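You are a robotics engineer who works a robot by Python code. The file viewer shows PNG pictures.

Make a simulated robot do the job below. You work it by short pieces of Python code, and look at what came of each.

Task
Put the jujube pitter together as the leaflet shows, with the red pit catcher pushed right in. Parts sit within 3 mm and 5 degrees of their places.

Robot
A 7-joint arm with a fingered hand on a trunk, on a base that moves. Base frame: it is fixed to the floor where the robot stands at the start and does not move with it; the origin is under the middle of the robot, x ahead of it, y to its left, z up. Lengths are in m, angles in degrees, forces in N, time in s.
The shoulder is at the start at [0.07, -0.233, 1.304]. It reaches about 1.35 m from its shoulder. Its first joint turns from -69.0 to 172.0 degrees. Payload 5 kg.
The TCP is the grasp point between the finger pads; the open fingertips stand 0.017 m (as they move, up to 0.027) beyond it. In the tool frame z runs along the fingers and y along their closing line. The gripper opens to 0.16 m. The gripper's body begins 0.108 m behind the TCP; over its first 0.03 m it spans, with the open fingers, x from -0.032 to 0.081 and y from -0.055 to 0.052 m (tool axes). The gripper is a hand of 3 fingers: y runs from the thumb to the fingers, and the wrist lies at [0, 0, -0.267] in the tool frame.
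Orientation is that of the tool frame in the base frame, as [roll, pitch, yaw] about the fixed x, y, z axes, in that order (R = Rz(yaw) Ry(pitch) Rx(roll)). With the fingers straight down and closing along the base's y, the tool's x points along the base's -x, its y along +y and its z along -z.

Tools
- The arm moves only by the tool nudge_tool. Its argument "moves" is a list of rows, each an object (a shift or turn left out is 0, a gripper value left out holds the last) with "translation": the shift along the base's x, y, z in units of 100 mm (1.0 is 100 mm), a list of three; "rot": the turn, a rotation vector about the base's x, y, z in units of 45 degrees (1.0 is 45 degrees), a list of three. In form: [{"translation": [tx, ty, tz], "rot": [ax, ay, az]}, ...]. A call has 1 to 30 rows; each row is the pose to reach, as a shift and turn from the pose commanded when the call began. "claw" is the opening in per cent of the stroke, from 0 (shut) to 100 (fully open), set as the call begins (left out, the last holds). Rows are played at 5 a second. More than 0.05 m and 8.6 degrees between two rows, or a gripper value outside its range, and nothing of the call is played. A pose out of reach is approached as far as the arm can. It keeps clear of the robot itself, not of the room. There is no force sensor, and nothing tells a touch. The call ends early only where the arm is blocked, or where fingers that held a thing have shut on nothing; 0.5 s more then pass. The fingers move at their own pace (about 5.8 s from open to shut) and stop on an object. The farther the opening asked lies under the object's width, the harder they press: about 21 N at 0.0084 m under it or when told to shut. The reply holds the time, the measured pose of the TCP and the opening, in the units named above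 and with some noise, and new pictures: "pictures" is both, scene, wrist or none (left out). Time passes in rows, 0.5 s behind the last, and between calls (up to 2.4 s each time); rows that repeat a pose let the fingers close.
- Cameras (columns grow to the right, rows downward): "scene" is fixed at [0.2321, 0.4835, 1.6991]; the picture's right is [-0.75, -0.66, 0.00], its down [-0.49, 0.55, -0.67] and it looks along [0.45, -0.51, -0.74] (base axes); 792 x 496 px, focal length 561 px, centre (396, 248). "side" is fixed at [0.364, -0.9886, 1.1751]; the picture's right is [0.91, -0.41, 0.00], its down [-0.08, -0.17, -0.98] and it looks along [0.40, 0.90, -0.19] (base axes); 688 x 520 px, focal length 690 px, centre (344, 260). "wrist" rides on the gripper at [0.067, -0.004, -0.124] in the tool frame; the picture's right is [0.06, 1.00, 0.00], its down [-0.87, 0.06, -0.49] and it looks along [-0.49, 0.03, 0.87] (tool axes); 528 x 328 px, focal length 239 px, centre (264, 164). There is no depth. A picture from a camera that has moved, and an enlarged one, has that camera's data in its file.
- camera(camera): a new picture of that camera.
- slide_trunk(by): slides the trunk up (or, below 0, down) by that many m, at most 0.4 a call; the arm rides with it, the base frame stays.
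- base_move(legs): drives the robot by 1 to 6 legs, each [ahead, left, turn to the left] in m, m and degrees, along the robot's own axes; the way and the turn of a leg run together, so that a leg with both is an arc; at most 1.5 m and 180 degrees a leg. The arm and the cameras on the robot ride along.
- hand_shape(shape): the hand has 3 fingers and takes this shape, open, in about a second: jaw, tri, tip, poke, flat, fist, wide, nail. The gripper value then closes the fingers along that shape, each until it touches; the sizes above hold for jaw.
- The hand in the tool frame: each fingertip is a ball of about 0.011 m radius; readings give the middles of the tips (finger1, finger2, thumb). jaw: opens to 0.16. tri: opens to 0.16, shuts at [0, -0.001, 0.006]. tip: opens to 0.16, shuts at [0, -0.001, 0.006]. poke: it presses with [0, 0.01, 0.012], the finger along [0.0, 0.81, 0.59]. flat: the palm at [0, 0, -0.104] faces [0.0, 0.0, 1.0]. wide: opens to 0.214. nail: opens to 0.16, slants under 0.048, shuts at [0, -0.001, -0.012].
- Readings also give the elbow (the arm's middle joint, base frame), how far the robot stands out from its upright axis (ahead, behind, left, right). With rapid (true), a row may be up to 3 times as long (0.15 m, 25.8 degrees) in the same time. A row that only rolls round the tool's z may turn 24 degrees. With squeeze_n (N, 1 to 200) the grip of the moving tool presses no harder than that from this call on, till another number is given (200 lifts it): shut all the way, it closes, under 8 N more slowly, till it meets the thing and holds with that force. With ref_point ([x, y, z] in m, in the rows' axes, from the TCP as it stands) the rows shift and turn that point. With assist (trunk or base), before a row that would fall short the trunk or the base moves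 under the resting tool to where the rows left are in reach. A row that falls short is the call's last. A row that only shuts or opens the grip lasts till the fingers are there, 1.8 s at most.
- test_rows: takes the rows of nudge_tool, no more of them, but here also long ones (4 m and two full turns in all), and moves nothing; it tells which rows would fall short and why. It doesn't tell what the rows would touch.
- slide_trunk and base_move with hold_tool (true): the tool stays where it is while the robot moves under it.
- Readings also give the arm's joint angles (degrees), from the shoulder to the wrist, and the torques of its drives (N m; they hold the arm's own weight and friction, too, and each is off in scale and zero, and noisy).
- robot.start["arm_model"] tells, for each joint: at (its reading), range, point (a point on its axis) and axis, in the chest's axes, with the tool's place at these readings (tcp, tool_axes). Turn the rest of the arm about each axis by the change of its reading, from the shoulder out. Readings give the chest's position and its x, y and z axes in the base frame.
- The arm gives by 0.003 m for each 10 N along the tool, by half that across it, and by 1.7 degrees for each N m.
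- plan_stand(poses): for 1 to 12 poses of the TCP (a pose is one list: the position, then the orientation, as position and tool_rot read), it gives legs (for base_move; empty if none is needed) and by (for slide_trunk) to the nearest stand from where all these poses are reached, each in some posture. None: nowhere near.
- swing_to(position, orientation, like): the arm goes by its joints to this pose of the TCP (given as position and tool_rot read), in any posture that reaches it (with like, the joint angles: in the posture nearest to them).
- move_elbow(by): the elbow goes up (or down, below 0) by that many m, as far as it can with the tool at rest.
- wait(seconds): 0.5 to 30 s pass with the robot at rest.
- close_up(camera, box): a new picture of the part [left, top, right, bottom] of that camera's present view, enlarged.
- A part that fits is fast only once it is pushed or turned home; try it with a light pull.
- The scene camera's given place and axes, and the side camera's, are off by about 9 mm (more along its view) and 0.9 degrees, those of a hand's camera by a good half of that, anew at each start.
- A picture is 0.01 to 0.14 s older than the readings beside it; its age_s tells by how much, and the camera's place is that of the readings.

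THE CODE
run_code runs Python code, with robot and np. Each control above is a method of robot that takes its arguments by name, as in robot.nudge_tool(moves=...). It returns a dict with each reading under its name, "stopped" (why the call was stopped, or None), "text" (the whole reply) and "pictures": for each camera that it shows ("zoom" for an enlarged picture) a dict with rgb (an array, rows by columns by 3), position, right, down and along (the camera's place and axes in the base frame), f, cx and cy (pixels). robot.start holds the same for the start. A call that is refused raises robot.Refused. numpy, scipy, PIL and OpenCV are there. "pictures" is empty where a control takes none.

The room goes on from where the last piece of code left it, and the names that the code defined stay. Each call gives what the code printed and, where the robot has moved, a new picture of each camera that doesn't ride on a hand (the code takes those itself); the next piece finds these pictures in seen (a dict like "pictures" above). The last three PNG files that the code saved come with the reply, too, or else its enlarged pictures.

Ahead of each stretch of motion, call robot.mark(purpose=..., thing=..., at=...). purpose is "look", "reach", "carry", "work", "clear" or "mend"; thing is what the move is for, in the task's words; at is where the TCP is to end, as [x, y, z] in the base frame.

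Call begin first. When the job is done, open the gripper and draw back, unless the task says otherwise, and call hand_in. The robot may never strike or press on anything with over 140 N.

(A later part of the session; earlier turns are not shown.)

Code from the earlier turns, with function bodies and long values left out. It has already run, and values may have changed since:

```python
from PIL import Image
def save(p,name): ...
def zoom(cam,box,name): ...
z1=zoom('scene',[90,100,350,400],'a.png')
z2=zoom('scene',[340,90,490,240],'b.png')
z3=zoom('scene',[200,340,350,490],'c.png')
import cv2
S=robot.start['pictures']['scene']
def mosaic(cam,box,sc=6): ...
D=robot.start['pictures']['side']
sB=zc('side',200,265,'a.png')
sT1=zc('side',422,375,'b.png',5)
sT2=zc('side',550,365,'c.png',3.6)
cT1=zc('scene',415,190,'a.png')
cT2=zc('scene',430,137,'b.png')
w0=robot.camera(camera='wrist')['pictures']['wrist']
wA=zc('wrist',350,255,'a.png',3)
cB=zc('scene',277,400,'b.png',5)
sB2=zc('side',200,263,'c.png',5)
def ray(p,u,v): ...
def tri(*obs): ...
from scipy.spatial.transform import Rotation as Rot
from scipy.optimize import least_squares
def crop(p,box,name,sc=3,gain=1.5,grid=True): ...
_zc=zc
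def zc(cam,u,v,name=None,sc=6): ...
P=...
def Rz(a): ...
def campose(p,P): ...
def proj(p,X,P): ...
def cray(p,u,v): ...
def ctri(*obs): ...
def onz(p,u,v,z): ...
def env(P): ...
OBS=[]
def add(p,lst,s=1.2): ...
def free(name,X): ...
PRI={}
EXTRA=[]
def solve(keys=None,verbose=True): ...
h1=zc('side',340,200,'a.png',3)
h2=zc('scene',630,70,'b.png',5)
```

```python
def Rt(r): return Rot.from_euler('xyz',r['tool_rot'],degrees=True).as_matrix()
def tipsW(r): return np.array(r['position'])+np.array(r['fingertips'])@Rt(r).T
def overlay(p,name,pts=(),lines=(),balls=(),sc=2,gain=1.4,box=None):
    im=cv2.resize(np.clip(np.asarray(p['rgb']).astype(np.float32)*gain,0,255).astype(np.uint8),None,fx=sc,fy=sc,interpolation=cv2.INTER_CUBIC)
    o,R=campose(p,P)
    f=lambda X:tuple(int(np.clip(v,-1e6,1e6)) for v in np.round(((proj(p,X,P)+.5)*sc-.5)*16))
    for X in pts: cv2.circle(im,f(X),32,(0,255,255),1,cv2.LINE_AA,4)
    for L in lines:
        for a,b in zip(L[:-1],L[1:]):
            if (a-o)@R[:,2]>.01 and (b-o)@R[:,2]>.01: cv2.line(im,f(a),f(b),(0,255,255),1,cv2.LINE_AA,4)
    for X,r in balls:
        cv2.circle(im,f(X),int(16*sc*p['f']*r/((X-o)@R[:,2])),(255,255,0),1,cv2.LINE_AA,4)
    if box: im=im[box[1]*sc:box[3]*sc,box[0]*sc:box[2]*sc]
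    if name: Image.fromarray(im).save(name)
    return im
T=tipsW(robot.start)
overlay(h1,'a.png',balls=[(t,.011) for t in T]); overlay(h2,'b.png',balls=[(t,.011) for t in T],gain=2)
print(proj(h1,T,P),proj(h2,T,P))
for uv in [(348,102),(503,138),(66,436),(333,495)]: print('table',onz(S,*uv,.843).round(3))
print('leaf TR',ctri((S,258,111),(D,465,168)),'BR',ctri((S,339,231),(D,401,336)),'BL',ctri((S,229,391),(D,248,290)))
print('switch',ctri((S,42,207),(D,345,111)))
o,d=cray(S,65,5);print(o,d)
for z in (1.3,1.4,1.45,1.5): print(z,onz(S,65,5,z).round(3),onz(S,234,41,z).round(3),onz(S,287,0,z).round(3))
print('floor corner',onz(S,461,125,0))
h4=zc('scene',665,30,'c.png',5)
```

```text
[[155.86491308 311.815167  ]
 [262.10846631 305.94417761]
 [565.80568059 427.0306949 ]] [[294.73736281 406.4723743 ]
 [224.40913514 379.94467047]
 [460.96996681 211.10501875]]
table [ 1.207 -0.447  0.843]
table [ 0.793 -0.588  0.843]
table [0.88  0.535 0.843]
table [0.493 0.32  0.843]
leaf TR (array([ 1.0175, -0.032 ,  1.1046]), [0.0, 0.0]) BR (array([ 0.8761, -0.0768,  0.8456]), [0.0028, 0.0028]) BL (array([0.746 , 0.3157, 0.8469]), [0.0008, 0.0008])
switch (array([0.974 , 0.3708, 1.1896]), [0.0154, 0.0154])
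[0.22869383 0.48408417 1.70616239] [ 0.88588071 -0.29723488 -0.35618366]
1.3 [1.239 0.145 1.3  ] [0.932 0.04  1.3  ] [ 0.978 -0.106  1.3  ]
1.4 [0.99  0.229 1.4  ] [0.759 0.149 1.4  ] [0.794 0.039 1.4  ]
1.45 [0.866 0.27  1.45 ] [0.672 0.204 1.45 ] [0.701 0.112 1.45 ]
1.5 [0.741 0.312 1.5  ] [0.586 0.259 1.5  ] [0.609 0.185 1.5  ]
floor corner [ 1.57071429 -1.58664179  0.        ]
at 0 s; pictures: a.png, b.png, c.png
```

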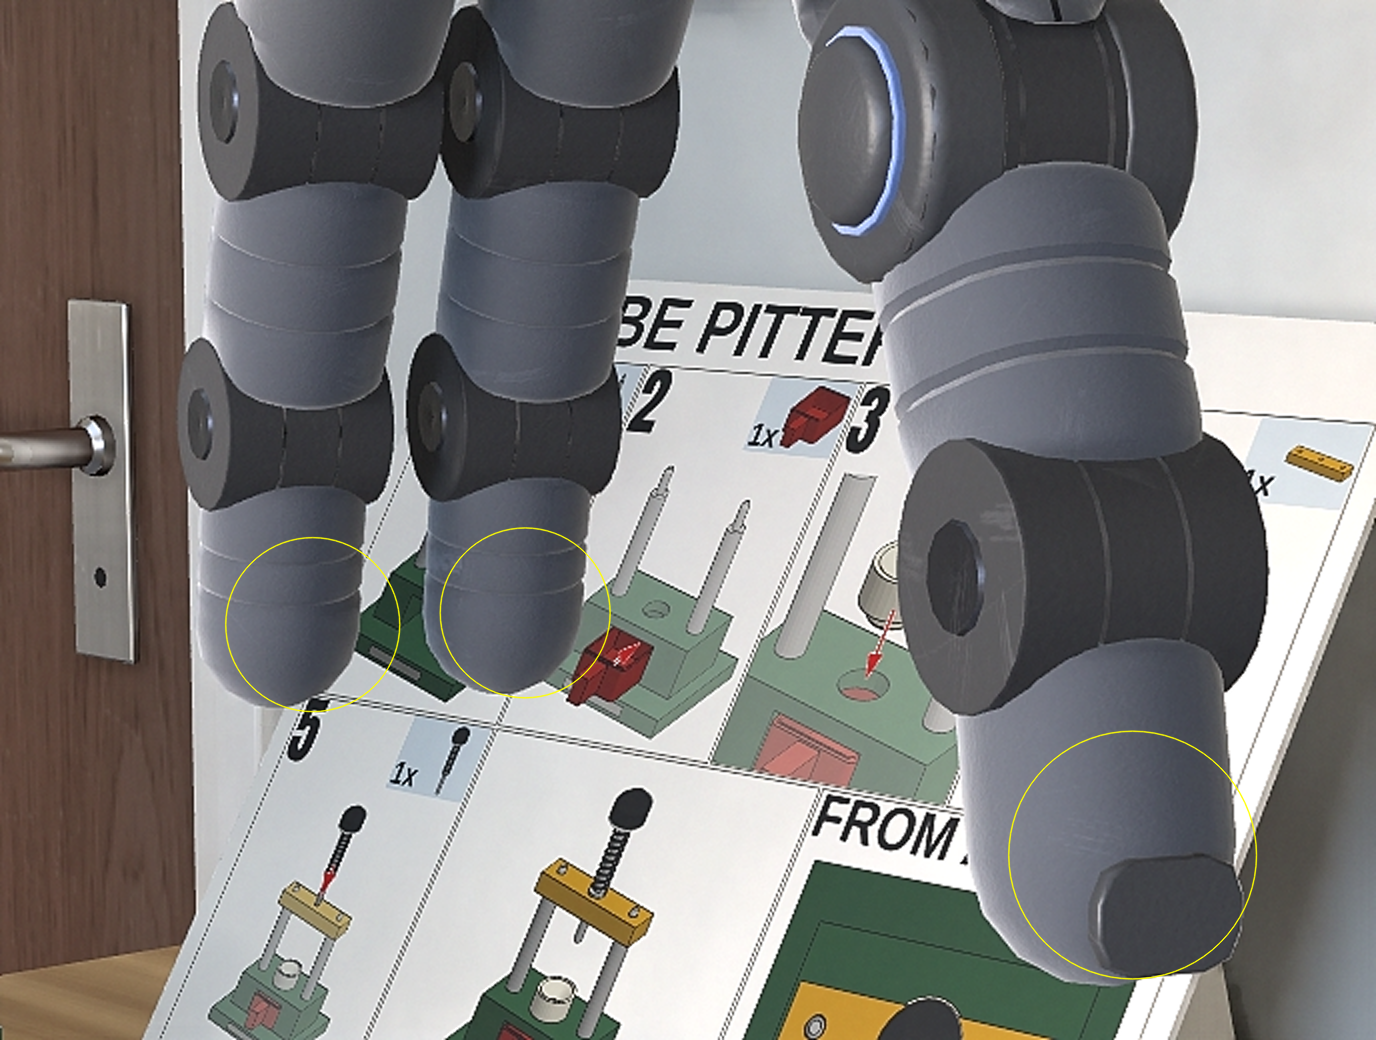

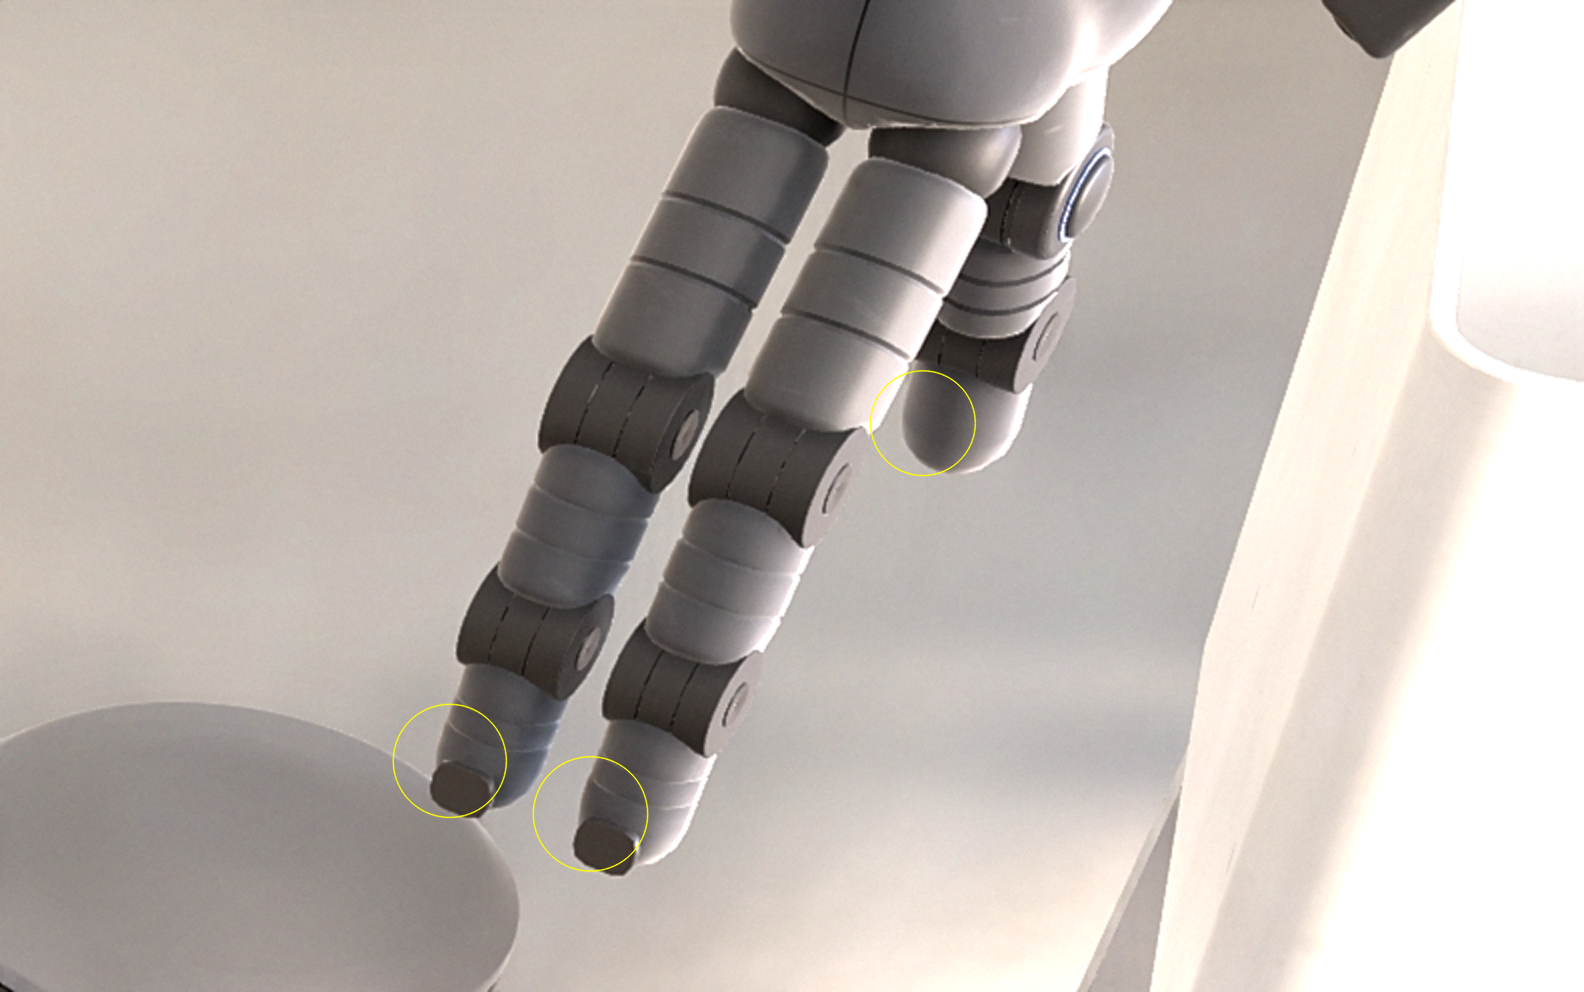

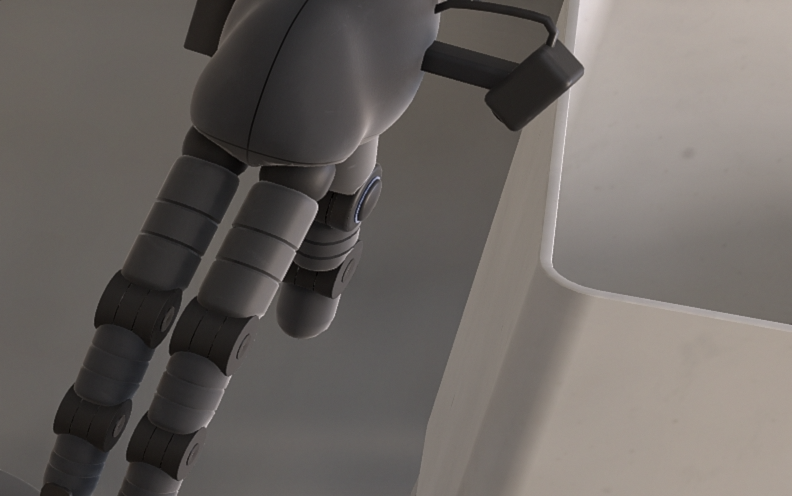

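```python
r=robot.camera(camera='wrist'); print(r.keys()); print(r['text'])
for i in range(5):
    r=robot.camera(camera='wrist'); p=r['pictures']['wrist']; print(r.get('t'),r.get('position'),r.get('tool_rot'),p['position'],p['along'],p['right'])
def addtips(p,r,uvs,s=3):
    for t,uv in zip(tipsW(r),uvs):
        if uv is not None: add(p,[('np.array(%r)'%[float(x) for x in t],*uv)],s)
addtips(h1,robot.start,[(139.3,311.8),(251.5,306.8),(550.3,424.8)],4)
addtips(h2,robot.start,[(318.8,405.8),(245.3,378.3),(480.8,206.8)],3)
solve()
AM=robot.start['arm_model']
def fk(q,r=None):
    r=r or robot.start
    R=np.eye(3);t=np.zeros(3);pts=[];axs=[]
    for i in range(7):
        a=np.array(AM['axis'][i]);a/=np.linalg.norm(a);p=np.array(AM['point'][i])
        pts.append(R@p+t);axs.append(R@a)
        Ri=cv2.Rodrigues(a*np.radians(q[i]-AM['at'][i]))[0]
        t=R@(p-Ri@p)+t;R=R@Ri
    C=np.array(r['chest axes']).T;c=np.array(r['chest position'])
    return C@(R@AM['tcp']+t)+c,C@R@np.array(AM['tool_axes']).T,np.array(pts)@C.T+c,np.array(axs)@C.T
print(fk(robot.start['joint angles']))
im=np.asarray(D['rgb']).astype(np.float32)[:260,400:].mean(2)
im=cv2.GaussianBlur(im,(0,0),1.5)
Image.fromarray(cv2.resize(np.clip((im-90)*2.2,0,255).astype(np.uint8),None,fx=3,fy=3)).save('a.png')
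```

```text
dict_keys(['stopped', 'text', 'taken', 'pictures'])
taken
None None None [ 0.4804 -0.5902  1.2358] [ 0.4895  0.0309 -0.8715] [-6.29e-02  9.98e-01  1.00e-04]
None None None [ 0.4804 -0.5902  1.2358] [ 0.4895  0.0309 -0.8715] [-6.29e-02  9.98e-01  1.00e-04]
None None None [ 0.4804 -0.5902  1.2358] [ 0.4895  0.0309 -0.8715] [-6.29e-02  9.98e-01  1.00e-04]
None None None [ 0.4804 -0.5902  1.2358] [ 0.4895  0.0309 -0.8715] [-6.29e-02  9.98e-01  1.00e-04]
None None None [ 0.4804 -0.5902  1.2358] [ 0.4895  0.0309 -0.8715] [-6.29e-02  9.98e-01  1.00e-04]
Bx=0.6509±0.0028, By=0.3025±0.0045, Bz=0.8944±0.0017, Ba=-0.0037±0.0036, bf=0.0297±0.0003, bb=0.0342±0.0004, bw=0.0611±0.0004, bh=0.0369±0.0004, ps=0.0455±0.0003, hp=0.1015±0.0006, hs=0.0805±0.0006, tw=0.0272±0.0002, tt=0.0075±0.0004, pf=0.0630±1.0000, pb=0.0530±1.0000, pw=0.0760±1.0000, Yx=0.8061±0.0018, Yy=-0.2261±0.0023, Yz=0.8670±1.0000, Ya=0.3511±0.0041, yl=0.0592±0.0003, yw=0.0136±0.0002, yh=0.0155±0.0002, Dx=0.8366±0.0019, Dy=-0.3013±0.0021, Da=0.5516±0.0064, dl=0.0309±0.0004, dw=0.0253±0.0003, dh=0.0265±0.0004, hl=0.0286±0.0006, hw=0.0061±0.0002, ht=0.0238±0.0003, hb=0.0042±0.0007, Tz=0.8508±0.0015, Cx=0.8356±0.0018, Cy=-0.3819±0.0019, ch=0.0236±0.0004, cr=0.0190±1.0000, cb=0.0060±1.0000, Kx=0.9448±0.0023, Ky=-0.4012±0.0021, Ka=0.4637±0.0069, kw=0.0196±0.0002, kh=0.0415±0.0003, kt=0.1200±1.0000, kr=0.0180±1.0000, scenex=-0.0028±0.0038, sceney=-0.0026±0.0024, scenez=-0.0043±0.0060, scenea=0.0063±0.0014, sceneb=0.0056±0.0023, scenec=0.0064±0.0026, sidex=0.0028±0.0015, sidey=0.0012±0.0009, sidez=0.0062±0.0031, sidea=-0.0060±0.0016, sideb=0.0061±0.0032, sidec=-0.0033±0.0013, wristx=0.0023±0.0024, wristy=0.0025±0.0022, wristz=0.0049±0.0035, wrista=0.0007±0.0039, wristb=0.0038±0.0045, wristc=-0.0031±0.0046, t1x=0.8502±0.0019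, t1y=-0.4981±0.0019, t1z=0.8325±1.0000, t2x=1.0256±0.0028, t2y=-0.4095±0.0024, t2z=0.8358±1.0000
scene B(-bf,-bw,-bh) [ 2.4 -0.4]
scene Dr(dl+hl,hw,ht) [-0.2 -4.4]
cost 34.30953735284817 92
(array([ 0.54447694, -0.57879854,  1.1158669 ]), array([[-1.00000980e+00,  3.72866460e-04,  1.86150692e-04],
       [ 4.24484959e-04,  9.99960872e-01, -4.50485030e-03],
       [-1.93884279e-04, -4.50254090e-03, -9.99970464e-01]]), array([[ 0.0705036 , -0.1449087 ,  1.30384102],
       [ 0.07050479, -0.2329116 ,  1.30383062],
       [ 0.08243258, -0.38148598,  1.38231169],
       [ 0.14766068, -0.72599298,  1.56415949],
       [ 0.52272378, -0.54795896,  1.46943388],
       [ 0.54441424, -0.57757092,  1.38258589],
       [ 0.54442099, -0.57774665,  1.32758245]]), array([[ 1.39197659e-05, -1.00001682e+00, -8.67361738e-19],
       [-9.88765566e-01,  4.97197760e-05,  1.49496374e-01],
       [ 7.04527719e-02, -8.82127209e-01,  4.65751517e-01],
       [ 1.63888958e-03,  4.67030196e-01,  8.84261405e-01],
       [ 5.49689732e-01, -7.39142229e-01,  3.89290847e-01],
       [ 8.03094152e-01,  5.95848418e-01, -2.60440193e-03],
       [ 1.86157965e-04, -4.50502631e-03, -1.00000953e+00]]))
at 0 s; pictures: a.png
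```

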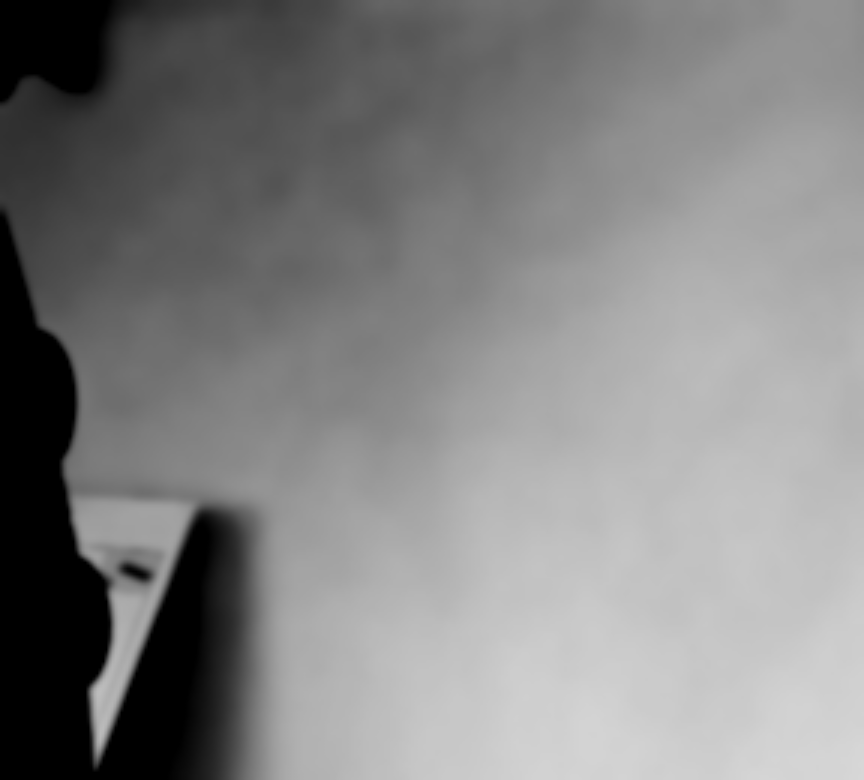

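```python
print('switch',ctri((z2,73,174),(sB2,534,56)),ctri((z2,150,110),(sB2,584,63)))
e=env(P); hg=e['Dr'](P['dl']+.018,0,.02); print(hg)
robot.mark(purpose='reach',thing='red pit catcher',at=[float(x) for x in hg])
r=robot.hand_shape(shape='tip'); print(r['text'])
h1b=zc('side',340,130,'a.png',1.7)
h2b=zc('scene',630,70,'b.png',5)
```

```text
switch (array([0.7235, 0.0382, 1.1011]), [0.1015, 0.1015]) (array([ 0.7239, -0.0132,  1.1075]), [0.1027, 0.1027])
[ 0.87820544 -0.27564959  0.8707685 ]
t: 0.9
position: [0.5466, -0.5843, 1.1121]
tool_rot: [179.9, -0.1, 180.0]
width: 0.16
shape: tip
fingertips: [[0.0145, 0.0893, 0.007], [-0.0147, 0.09, 0.007], [0.0001, -0.0913, 0.0059]]
joint angles: [-8.6, 118.1, 7.5, 119.3, -73.9, 22.8, 36.6]
joint torques: [16.86, 38.2, 17.22, -6.12, 0.28, -0.02, -0.04]
elbow: [0.1466, -0.7228, 1.5644]
trunk travel left (down, up): [-0.694, 0.246]
robot x, y, heading: [0.0006, 0.0044, 0.2]
stands out: [0.607, 0.28, 0.28, 0.835]
chest position: [0.0037, -0.0072, 1.3033]
chest axes: [[1.0, 0.0, -0.0024], [0.0, 1.0, 0.0058], [0.0024, -0.0058, 1.0]]
at 1 s; pictures: scene, side, a.png, b.png
```

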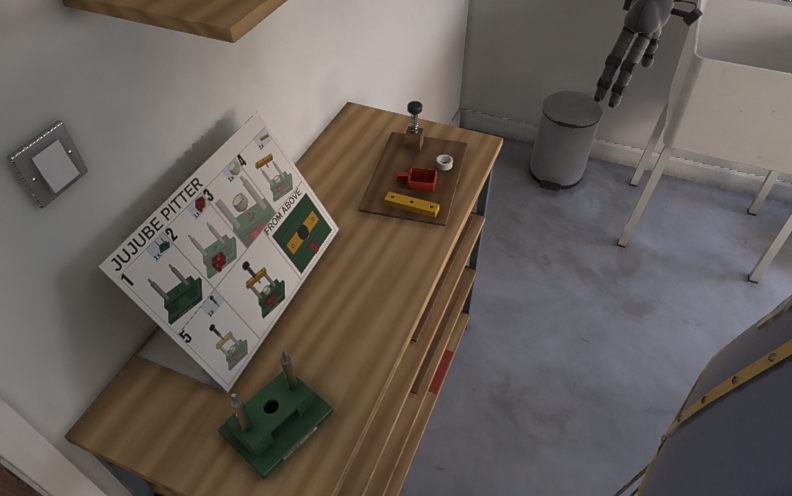

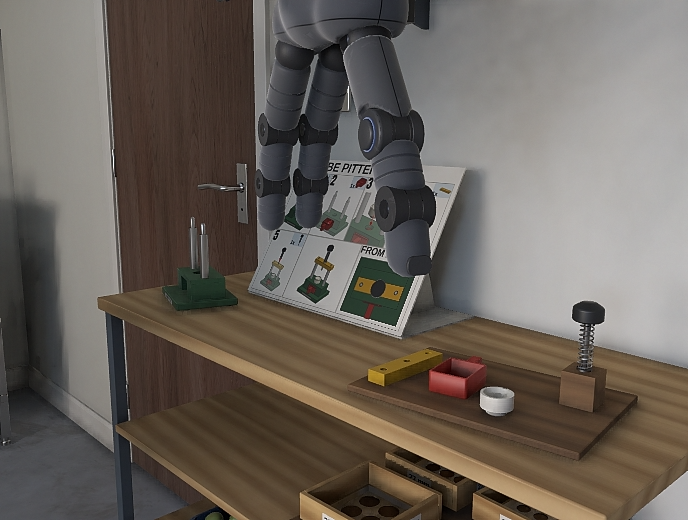

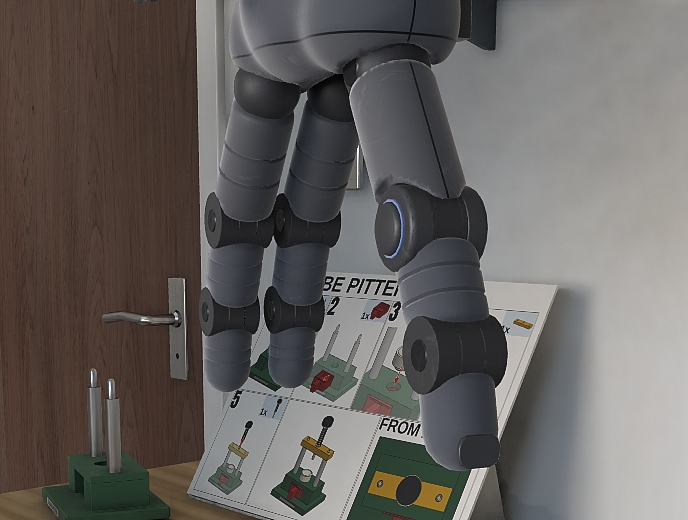

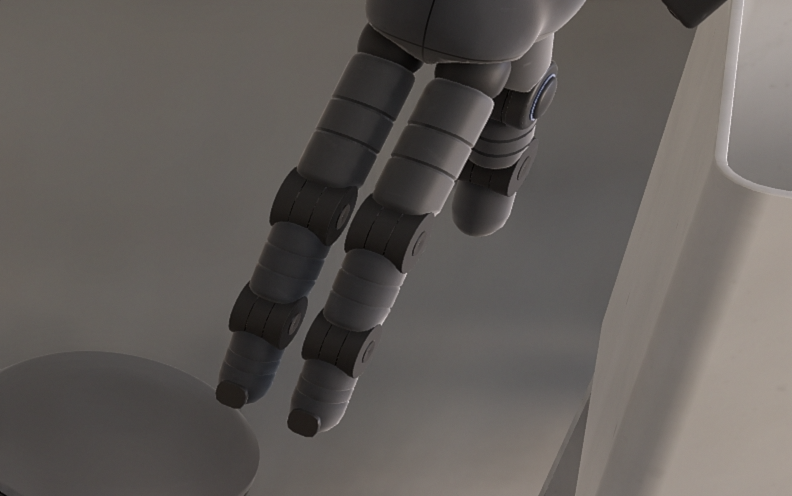

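```python
from scipy.interpolate import BSpline
LAST=r
def RY(yaw,tilt=(0,0,0)): return Rot.from_rotvec(np.radians(tilt))*Rot.from_euler('xyz',[180,0,yaw],degrees=True)
CMD=dict(p=np.array([0.5467,-0.5844,1.1119]),yaw=180.,tilt=np.degrees((Rot.from_euler('xyz',[179.9,-0.1,180],degrees=True)*RY(180).inv()).as_rotvec()))
def vec(c): return np.r_[c['p'],c['yaw'],c['tilt']]
def W(p,yaw=None,tilt=(0,0,0)): return np.r_[p,CMD['yaw'] if yaw is None else yaw,tilt]
def path(wps,step=.035,astep=7.,n=None,ease=True):
    """smooth B-spline from the commanded pose, by control points, to the last"""
    C=np.array([vec(CMD)]+list(wps));k=min(2,len(C)-1)
    kn=np.r_[[0]*k,np.linspace(0,1,len(C)-k+1),[1]*k]
    X=BSpline(kn,C,k)(np.linspace(0,1,800))
    d=np.diff(X,axis=0)
    c=np.maximum(np.linalg.norm(d[:,:3],axis=1)/step,np.linalg.norm(d[:,3:],axis=1)/astep)+1e-9
    s=np.r_[0,np.cumsum(c)]
    if n is None: n=int(np.ceil(s[-1]+(3 if ease else 0)))
    v=np.minimum(1,np.minimum(np.arange(1,n+1)/3,np.arange(n,0,-1)/4)) if ease else np.ones(n)
    u=np.cumsum(v)/v.sum()*s[-1]
    return np.array([np.interp(u,s,X[:,j]) for j in range(7)]).T
def rows(X):
    R0=RY(CMD['yaw'],CMD['tilt'])
    return [dict(translation=[float(v) for v in (x[:3]-CMD['p'])*10],rot=[float(v) for v in np.degrees((RY(x[3],x[4:])*R0.inv()).as_rotvec())/45]) for x in X]
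def show(r):
    print({k:r.get(k) for k in ('stopped','t','position','tool_rot','width','fingertips','joint angles','joint torques','elbow','trunk travel left (down, up)')})
LOG=[]
def play(X,**kw):
    global LAST
    X=np.atleast_2d(X)
    r=robot.nudge_tool(moves=rows(X),**kw)
    x=X[-1];CMD.update(p=x[:3].copy(),yaw=float(x[3]),tilt=x[4:].copy())
    LAST=r;LOG.append((x.copy(),{k:v for k,v in r.items() if k!='pictures'}));show(r)
    print('err mm',((np.array(r['position'])-x[:3])*1e3).round(1),'deg',np.degrees((Rot.from_matrix(Rt(r))*RY(x[3],x[4:]).inv()).as_rotvec()).round(2))
    if r['stopped']: print(r['text'])
    return r
def test(X): print(robot.test_rows(moves=rows(np.atleast_2d(X)))['text'])
def mark(purpose,thing,at): robot.mark(purpose=purpose,thing=thing,at=[float(x) for x in at[:3]])
print('switch',ctri((z1,70,179),(sB2,534,56)),ctri((z1,146,117),(sB2,584,63)))
e=env(P)
g=e['Dr'](.011,0,.02);ya=180+np.degrees(P['Da'])
test([W(g+[0,0,.07],ya),W(g,ya),W(g+[0,0,.06],ya),W([.68,0,.95],285),W([.57,.3,.9],360),W([.6,.3,.88],360),W([.57,.3,.95],360),W([.68,0,.97],300),W([.835,-.38,.88],250),W([.68,0,1],260),W([.65,.3,1.03],270),W([.65,.3,.91],270),W([.65,.3,1.12],270),W([.7,0,1.05],250),W([.945,-.4,.97],230)])
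```

```text
switch (array([0.8393, 0.3921, 1.0911]), [0.1441, 0.1441]) (array([0.8399, 0.3213, 1.103 ]), [0.1487, 0.1487])
would fall short: row 2, 3, 4, 5, 6, 7, 8, 9, 10, 11, 12, 13, 14, 15 (row 2: joint 1, 2 at its end (1 is at the shoulder); short by 0.048 m and 0.0 degrees; another posture of the arm reaches the last pose; with assist the robot looks for a place from which the rows are in reach)
fingertips at the last pose, as now bent (base frame): [[0.865, -0.353, 0.964], [0.885, -0.33, 0.964], [1.015, -0.459, 0.966]]
at 1 s; pictures: scene, side
```

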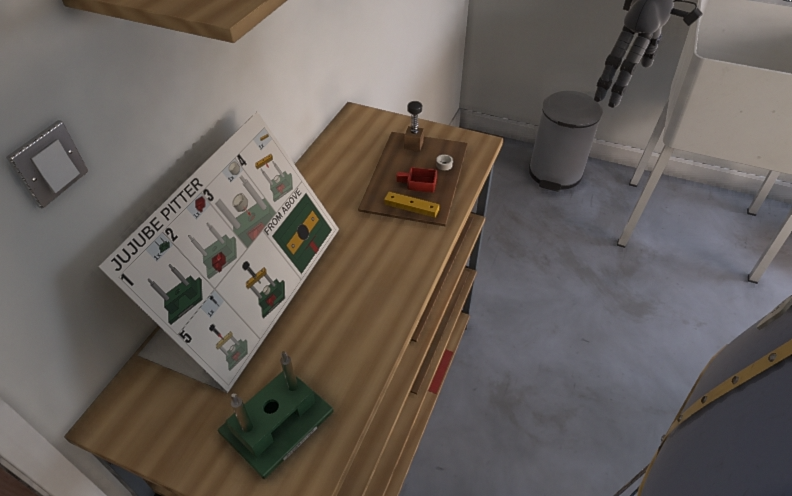

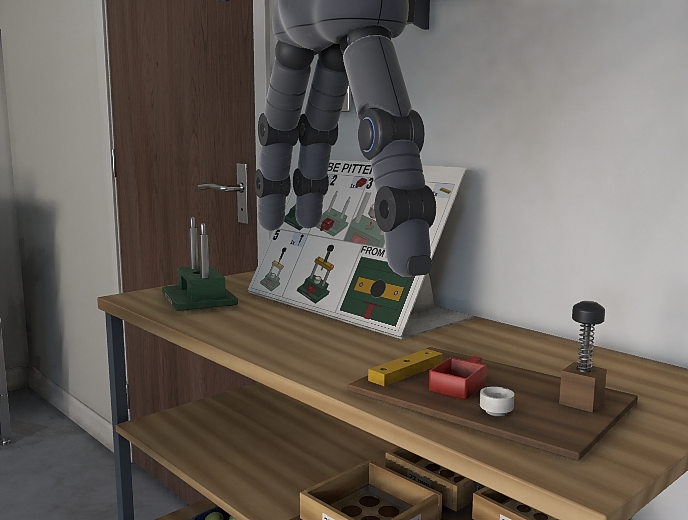

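```python
RNG=np.array(AM['range'])
def ik(p,R,q0,r=None,wm=.0,it=200,fix=None):
    q=np.array(q0,float)
    for i in range(it):
        t,Rr,pts,ax=fk(q,r)
        er=np.r_[p-t,.3*Rot.from_matrix(R@Rr.T).as_rotvec()]
        J=np.vstack([np.cross(ax,t-pts).T,.3*ax.T])
        if fix is not None: J[:,fix]=0
        Ji=J.T@np.linalg.inv(J@J.T+1e-4*np.eye(6))
        m=(q-RNG.mean(1))/(np.diff(RNG,axis=1)[:,0]/2)
        dq=Ji@er+(np.eye(7)-np.linalg.pinv(J)@J)@(-wm*m**5)
        if fix is not None: dq[fix]=0
        dq=np.degrees(dq);dq*=min(1,12/max(np.abs(dq).max(),1e-9))
        q=np.clip(q+dq,RNG[:,0],RNG[:,1])
        if np.abs(dq).max()<.01:break
    return q,np.linalg.norm(er),pts
KEY=dict(drawer=(g,ya),ins=([.58,.3,.88],360),cup=([.835,-.38,.88],250),cupP=([.65,.3,.91],270),top=([.65,.3,1.12],270),plg=([.945,-.4,.97],230))
rng=np.random.default_rng(0)
for k,(p,y) in KEY.items():
    sols=[]
    for i in range(25):
        q,er,pts=ik(np.array(p),RY(y).as_matrix(),rng.uniform(RNG[:,0],RNG[:,1]),wm=.1)
        if er<1e-3 and not any(np.abs(q-s).max()<15 for s in sols):
            sols.append(q);print(k,q.round(),'elbow',pts[3].round(2),'j5',pts[4].round(2),'margin',np.minimum(q-RNG[:,0],RNG[:,1]-q).min().round())
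print(robot.plan_stand(poses=[[float(x) for x in p]+[180,0,float((y+180)%360-180)] for p,y in KEY.values()])['text'])
```

```text
drawer [  99.   38. -115.   87.  -71.    8.   17.] elbow [ 0.53 -0.55  1.36] j5 [ 0.84 -0.29  1.23] margin 13.0
ins [ 102.  -11. -111.   95.  -66.   10.  -74.] elbow [ 0.61 -0.1   1.4 ] j5 [0.57 0.3  1.24] margin 12.0
cup [-64. 146.  33.  91. -48.  21. -17.] elbow [ 0.51 -0.53  1.49] j5 [ 0.81 -0.36  1.23] margin 1.0
cup [105. -20. 125.  89.  61.  15.  41.] elbow [ 0.6  -0.07  1.43] j5 [ 0.81 -0.39  1.24] margin 3.0
cup [ 100.   45. -115.   87.  -73.    8.  -28.] elbow [ 0.49 -0.6   1.36] j5 [ 0.83 -0.37  1.24] margin 11.0
cupP [ 104.  -10. -111.   88.  -67.   15.    8.] elbow [ 0.6  -0.1   1.42] j5 [0.63 0.3  1.27] margin 13.0
top [ 124.   -9. -110.   89.  -65.   33.   10.] elbow [ 0.54 -0.11  1.6 ] j5 [0.6  0.29 1.47] margin 14.0
plg [ 105.   34. -120.   66.  -75.   20.  -19.] elbow [ 0.54 -0.52  1.41] j5 [ 0.93 -0.37  1.33] margin 9.0
plg [107. -12. 123.  68.  68.  26.  73.] elbow [ 0.61 -0.15  1.45] j5 [ 0.91 -0.42  1.32] margin 11.0
legs: []
by: 0.0
at 1 s; pictures: scene, side
```

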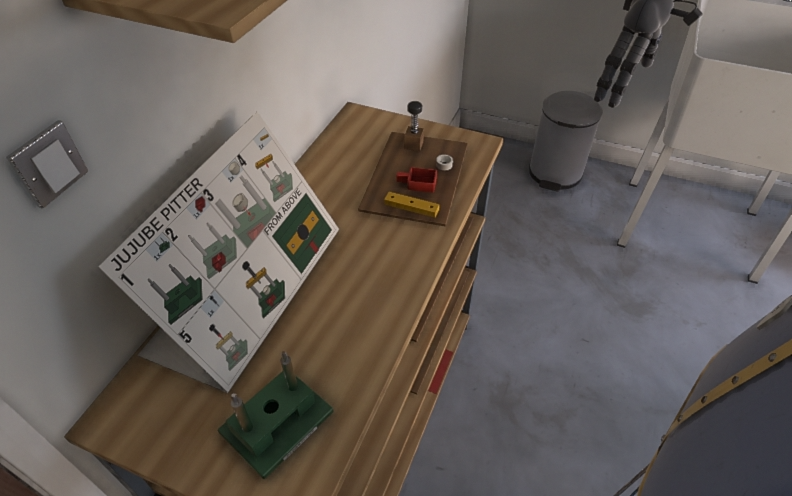

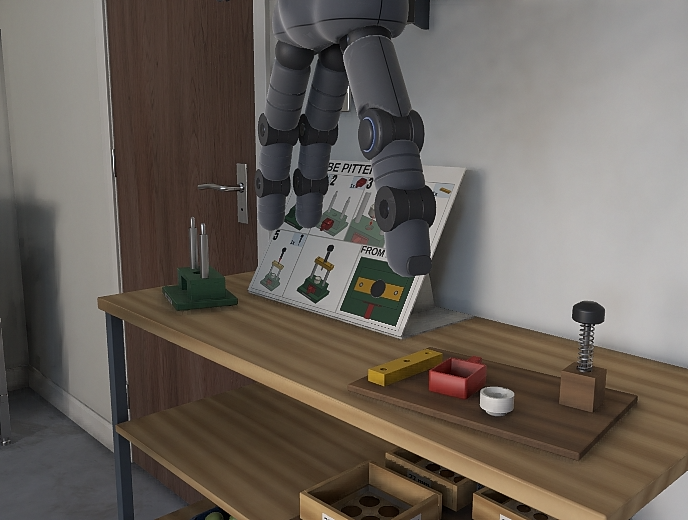

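```python
q0=np.array(LAST['joint angles'])
print('sink legs',onz(S,622,246,0).round(2),onz(S,752,282,0).round(2),'bin',onz(S,556,175,0).round(2))
for tp in ([.80,-.33,1.0],[.82,-.31,.98]):
    q1,er,_=ik(np.array(tp),RY(ya).as_matrix(),[100,40,-115,87,-71,8,17],wm=.1);print(q1.round(1),er)
    for s in np.linspace(0,1,11):
        t,R,pts,_=fk(q0+(q1-q0)*s);print(round(s,1),t.round(3),R[:,2].round(2),pts[3].round(2),pts[4].round(2))
zs=zc('scene',60,165,'a.png',4)
```

```text
sink legs [ 0.56 -1.33  0.  ] [ 0.09 -1.48 -0.  ] bin [ 1.   -1.55  0.  ]
[ 113.2   43.2 -119.8   97.   -74.6   14.9   19.8] 7.9821825059056e-09
0.0 [ 0.544 -0.578  1.116] [-0. -0. -1.] [ 0.15 -0.73  1.56] [ 0.52 -0.55  1.47]
0.1 [ 0.524 -0.616  1.081] [ 0.04  0.11 -0.99] [ 0.1  -0.76  1.5 ] [ 0.49 -0.62  1.44]
0.2 [ 0.52  -0.621  1.031] [ 0.07  0.23 -0.97] [ 0.07 -0.78  1.43] [ 0.48 -0.67  1.38]
0.3 [ 0.533 -0.595  0.979] [ 0.08  0.34 -0.94] [ 0.08 -0.79  1.35] [ 0.49 -0.69  1.32]
0.4 [ 0.563 -0.546  0.935] [ 0.06  0.43 -0.9 ] [ 0.12 -0.79  1.29] [ 0.53 -0.67  1.27]
0.5 [ 0.601 -0.483  0.906] [ 0.03  0.48 -0.87] [ 0.18 -0.78  1.25] [ 0.58 -0.63  1.23]
0.6 [ 0.642 -0.417  0.894] [-0.02  0.49 -0.87] [ 0.25 -0.76  1.23] [ 0.63 -0.57  1.22]
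0.7 [ 0.681 -0.36   0.897] [-0.07  0.45 -0.89] [ 0.33 -0.73  1.25] [ 0.69 -0.5   1.23]
0.8 [ 0.719 -0.322  0.914] [-0.09  0.35 -0.93] [ 0.4  -0.69  1.29] [ 0.73 -0.43  1.26]
0.9 [ 0.758 -0.311  0.946] [-0.07  0.19 -0.98] [ 0.45 -0.64  1.37] [ 0.76 -0.36  1.3 ]
1.0 [ 0.8  -0.33  1.  ] [-0. -0. -1.] [ 0.47 -0.59  1.46] [ 0.78 -0.31  1.36]
[ 110.5   40.5 -118.9   93.9  -73.7   14.4   19.9] 7.665785240566224e-09
0.0 [ 0.544 -0.578  1.116] [-0. -0. -1.] [ 0.15 -0.73  1.56] [ 0.52 -0.55  1.47]
0.1 [ 0.526 -0.617  1.078] [ 0.04  0.11 -0.99] [ 0.1  -0.76  1.5 ] [ 0.5  -0.63  1.43]
0.2 [ 0.523 -0.622  1.026] [ 0.07  0.23 -0.97] [ 0.08 -0.78  1.42] [ 0.49 -0.67  1.38]
0.3 [ 0.538 -0.596  0.97 ] [ 0.08  0.35 -0.93] [ 0.09 -0.79  1.34] [ 0.5  -0.69  1.31]
0.4 [ 0.569 -0.545  0.924] [ 0.06  0.44 -0.9 ] [ 0.13 -0.79  1.28] [ 0.53 -0.67  1.25]
0.5 [ 0.609 -0.479  0.892] [ 0.02  0.49 -0.87] [ 0.19 -0.78  1.24] [ 0.59 -0.63  1.21]
0.6 [ 0.651 -0.41   0.878] [-0.03  0.5  -0.86] [ 0.26 -0.75  1.22] [ 0.65 -0.57  1.2 ]
0.7 [ 0.692 -0.349  0.879] [-0.08  0.46 -0.89] [ 0.34 -0.72  1.24] [ 0.7  -0.49  1.21]
0.8 [ 0.732 -0.308  0.894] [-0.09  0.35 -0.93] [ 0.41 -0.68  1.28] [ 0.75 -0.42  1.24]
0.9 [ 0.774 -0.294  0.926] [-0.07  0.2  -0.98] [ 0.47 -0.63  1.35] [ 0.78 -0.35  1.28]
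1.0 [ 0.82 -0.31  0.98] [-0. -0. -1.] [ 0.5  -0.57  1.44] [ 0.8  -0.3   1.34]
at 1 s; pictures: a.png
```

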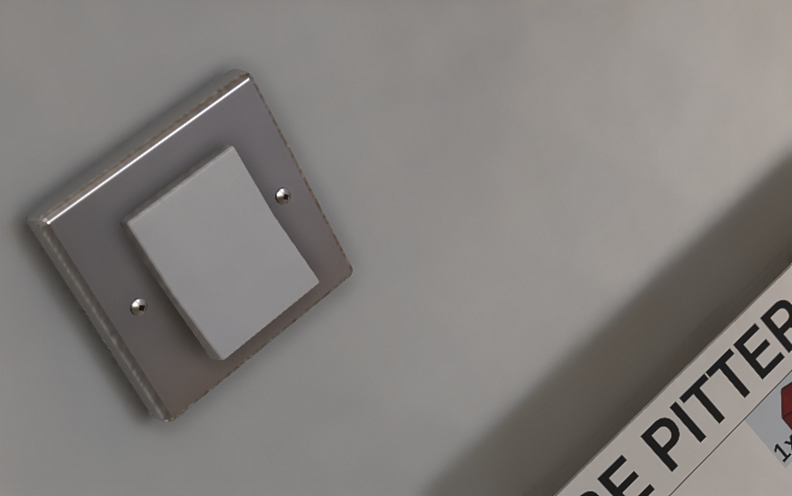

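```python
print('switch',ctri((zs,169,420),(sB2,534,56)),ctri((zs,353,272),(sB2,582,63)))
tp=np.array([.74,-.38,1.03])
q1,er,_=ik(tp,RY(205).as_matrix(),[100,40,-115,87,-71,8,17],wm=.1);print(q1.round(1),er)
mark('reach','red pit catcher',g)
try:
    r=robot.swing_to(position=[float(x) for x in tp],orientation=[180,0,-155],like=[float(x) for x in q1]);print(r['text'])
    LAST=r;CMD.update(p=tp.copy(),yaw=205.,tilt=np.zeros(3))
    w1=robot.camera(camera='wrist')['pictures']['wrist'];w1['cam']='wrist';save(w1,'a.png')
except robot.Refused as ex: print('refused',ex)
```

```text
switch (array([0.8394, 0.3921, 1.0915]), [0.1444, 0.1444]) (array([0.8393, 0.3217, 1.1032]), [0.1489, 0.1489])
[ 118.6   50.8 -121.3  104.9  -77.3   14.8   25.9] 6.684833047561268e-09
t: 12.1
position: [0.7413, -0.3798, 1.0301]
tool_rot: [179.8, 0.0, -155.1]
width: 0.1601
shape: tip
fingertips: [[0.0145, 0.0904, 0.0062], [-0.0149, 0.0901, 0.0058], [0.0001, -0.0913, 0.0059]]
joint angles: [119.9, 50.4, -122.4, 105.9, -76.7, 15.4, 27.0]
joint torques: [38.58, -13.04, 19.02, -2.92, 0.17, 0.03, 0.03]
elbow: [0.4106, -0.6475, 1.4761]
trunk travel left (down, up): [-0.694, 0.246]
robot x, y, heading: [0.0006, 0.0044, 0.2]
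stands out: [0.8, 0.28, 0.28, 0.752]
chest position: [0.005, -0.0059, 1.3034]
chest axes: [[1.0, 0.0, -0.0042], [0.0, 1.0, 0.0048], [0.0042, -0.0048, 1.0]]
at 12 s; pictures: scene, side, a.png
```

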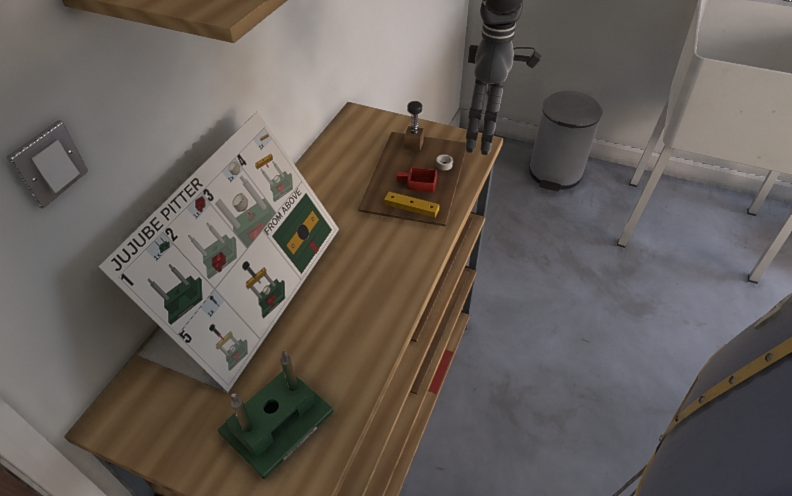

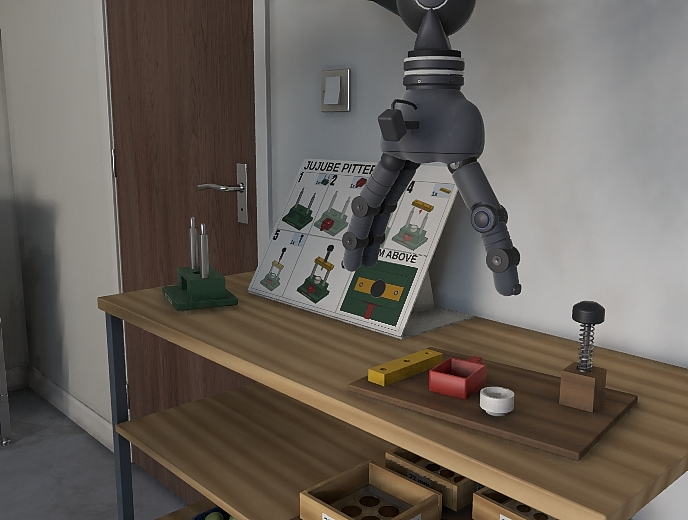

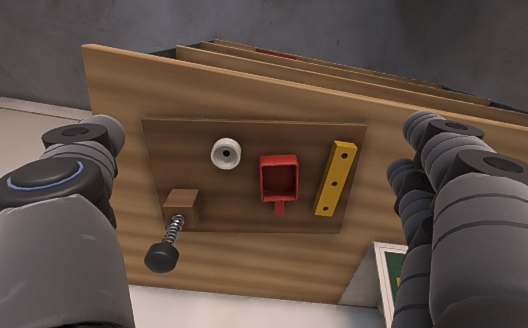

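```python
print('switch',ctri((zs,169,420),(D,321,111)),ctri((zs,353,272),(D,348,111)))
R1=LAST
wB=zc('wrist',285,180,None,3.2)
def circ(c,r,n=36): return [np.array(c)+r*np.array([np.cos(a),np.sin(a),0]) for a in np.linspace(0,2*np.pi,n+1)]
def rect(F,x0,x1,y0,y1,z): return [F(x0,y0,z),F(x1,y0,z),F(x1,y1,z),F(x0,y1,z),F(x0,y0,z)]
def pred(p,exs):
    e=env(P)
    for ex in exs: print(ex,proj(p,eval(ex,e),P).round(1))
crop(wB,[0,0,528,328],'a.png',3,1.3)
pred(wB,['Y(ps,0,yh)','Y(0,0,yh)','Y(-ps,0,yh)','C(0,0,ch)','Dr(dl+hl,hw,ht)'])
h1=zc('side',430,255,None,3.4);h2=zc('scene',485,125,None,6)
T=tipsW(R1)
overlay(h1,'b.png',balls=zip(T,[.0104,.0104,.0121])); overlay(h2,'c.png',balls=zip(T,[.0104,.0104,.0121]),gain=2)
print(proj(h1,T,P),proj(h2,T,P))
```

```text
switch (array([0.9369, 0.3835, 1.1999]), [0.0008, 0.0008]) (array([0.9632, 0.305 , 1.1991]), [0.0007, 0.0007])
Y(ps,0,yh) [394.2 250.9]
Y(0,0,yh) [422.1 172.7]
Y(-ps,0,yh) [453.7  83.9]
C(0,0,ch) [75.9 85.4]
Dr(dl+hl,hw,ht) [260.3 270.8]
[[ 83.63016434 280.6497958 ]
 [140.40453305 267.01346367]
 [610.09037436 357.90180208]] [[388.5173004  389.10999598]
 [300.66718007 372.49765413]
 [436.26516729  89.26646452]]
at 12 s; pictures: a.png, b.png, c.png
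```

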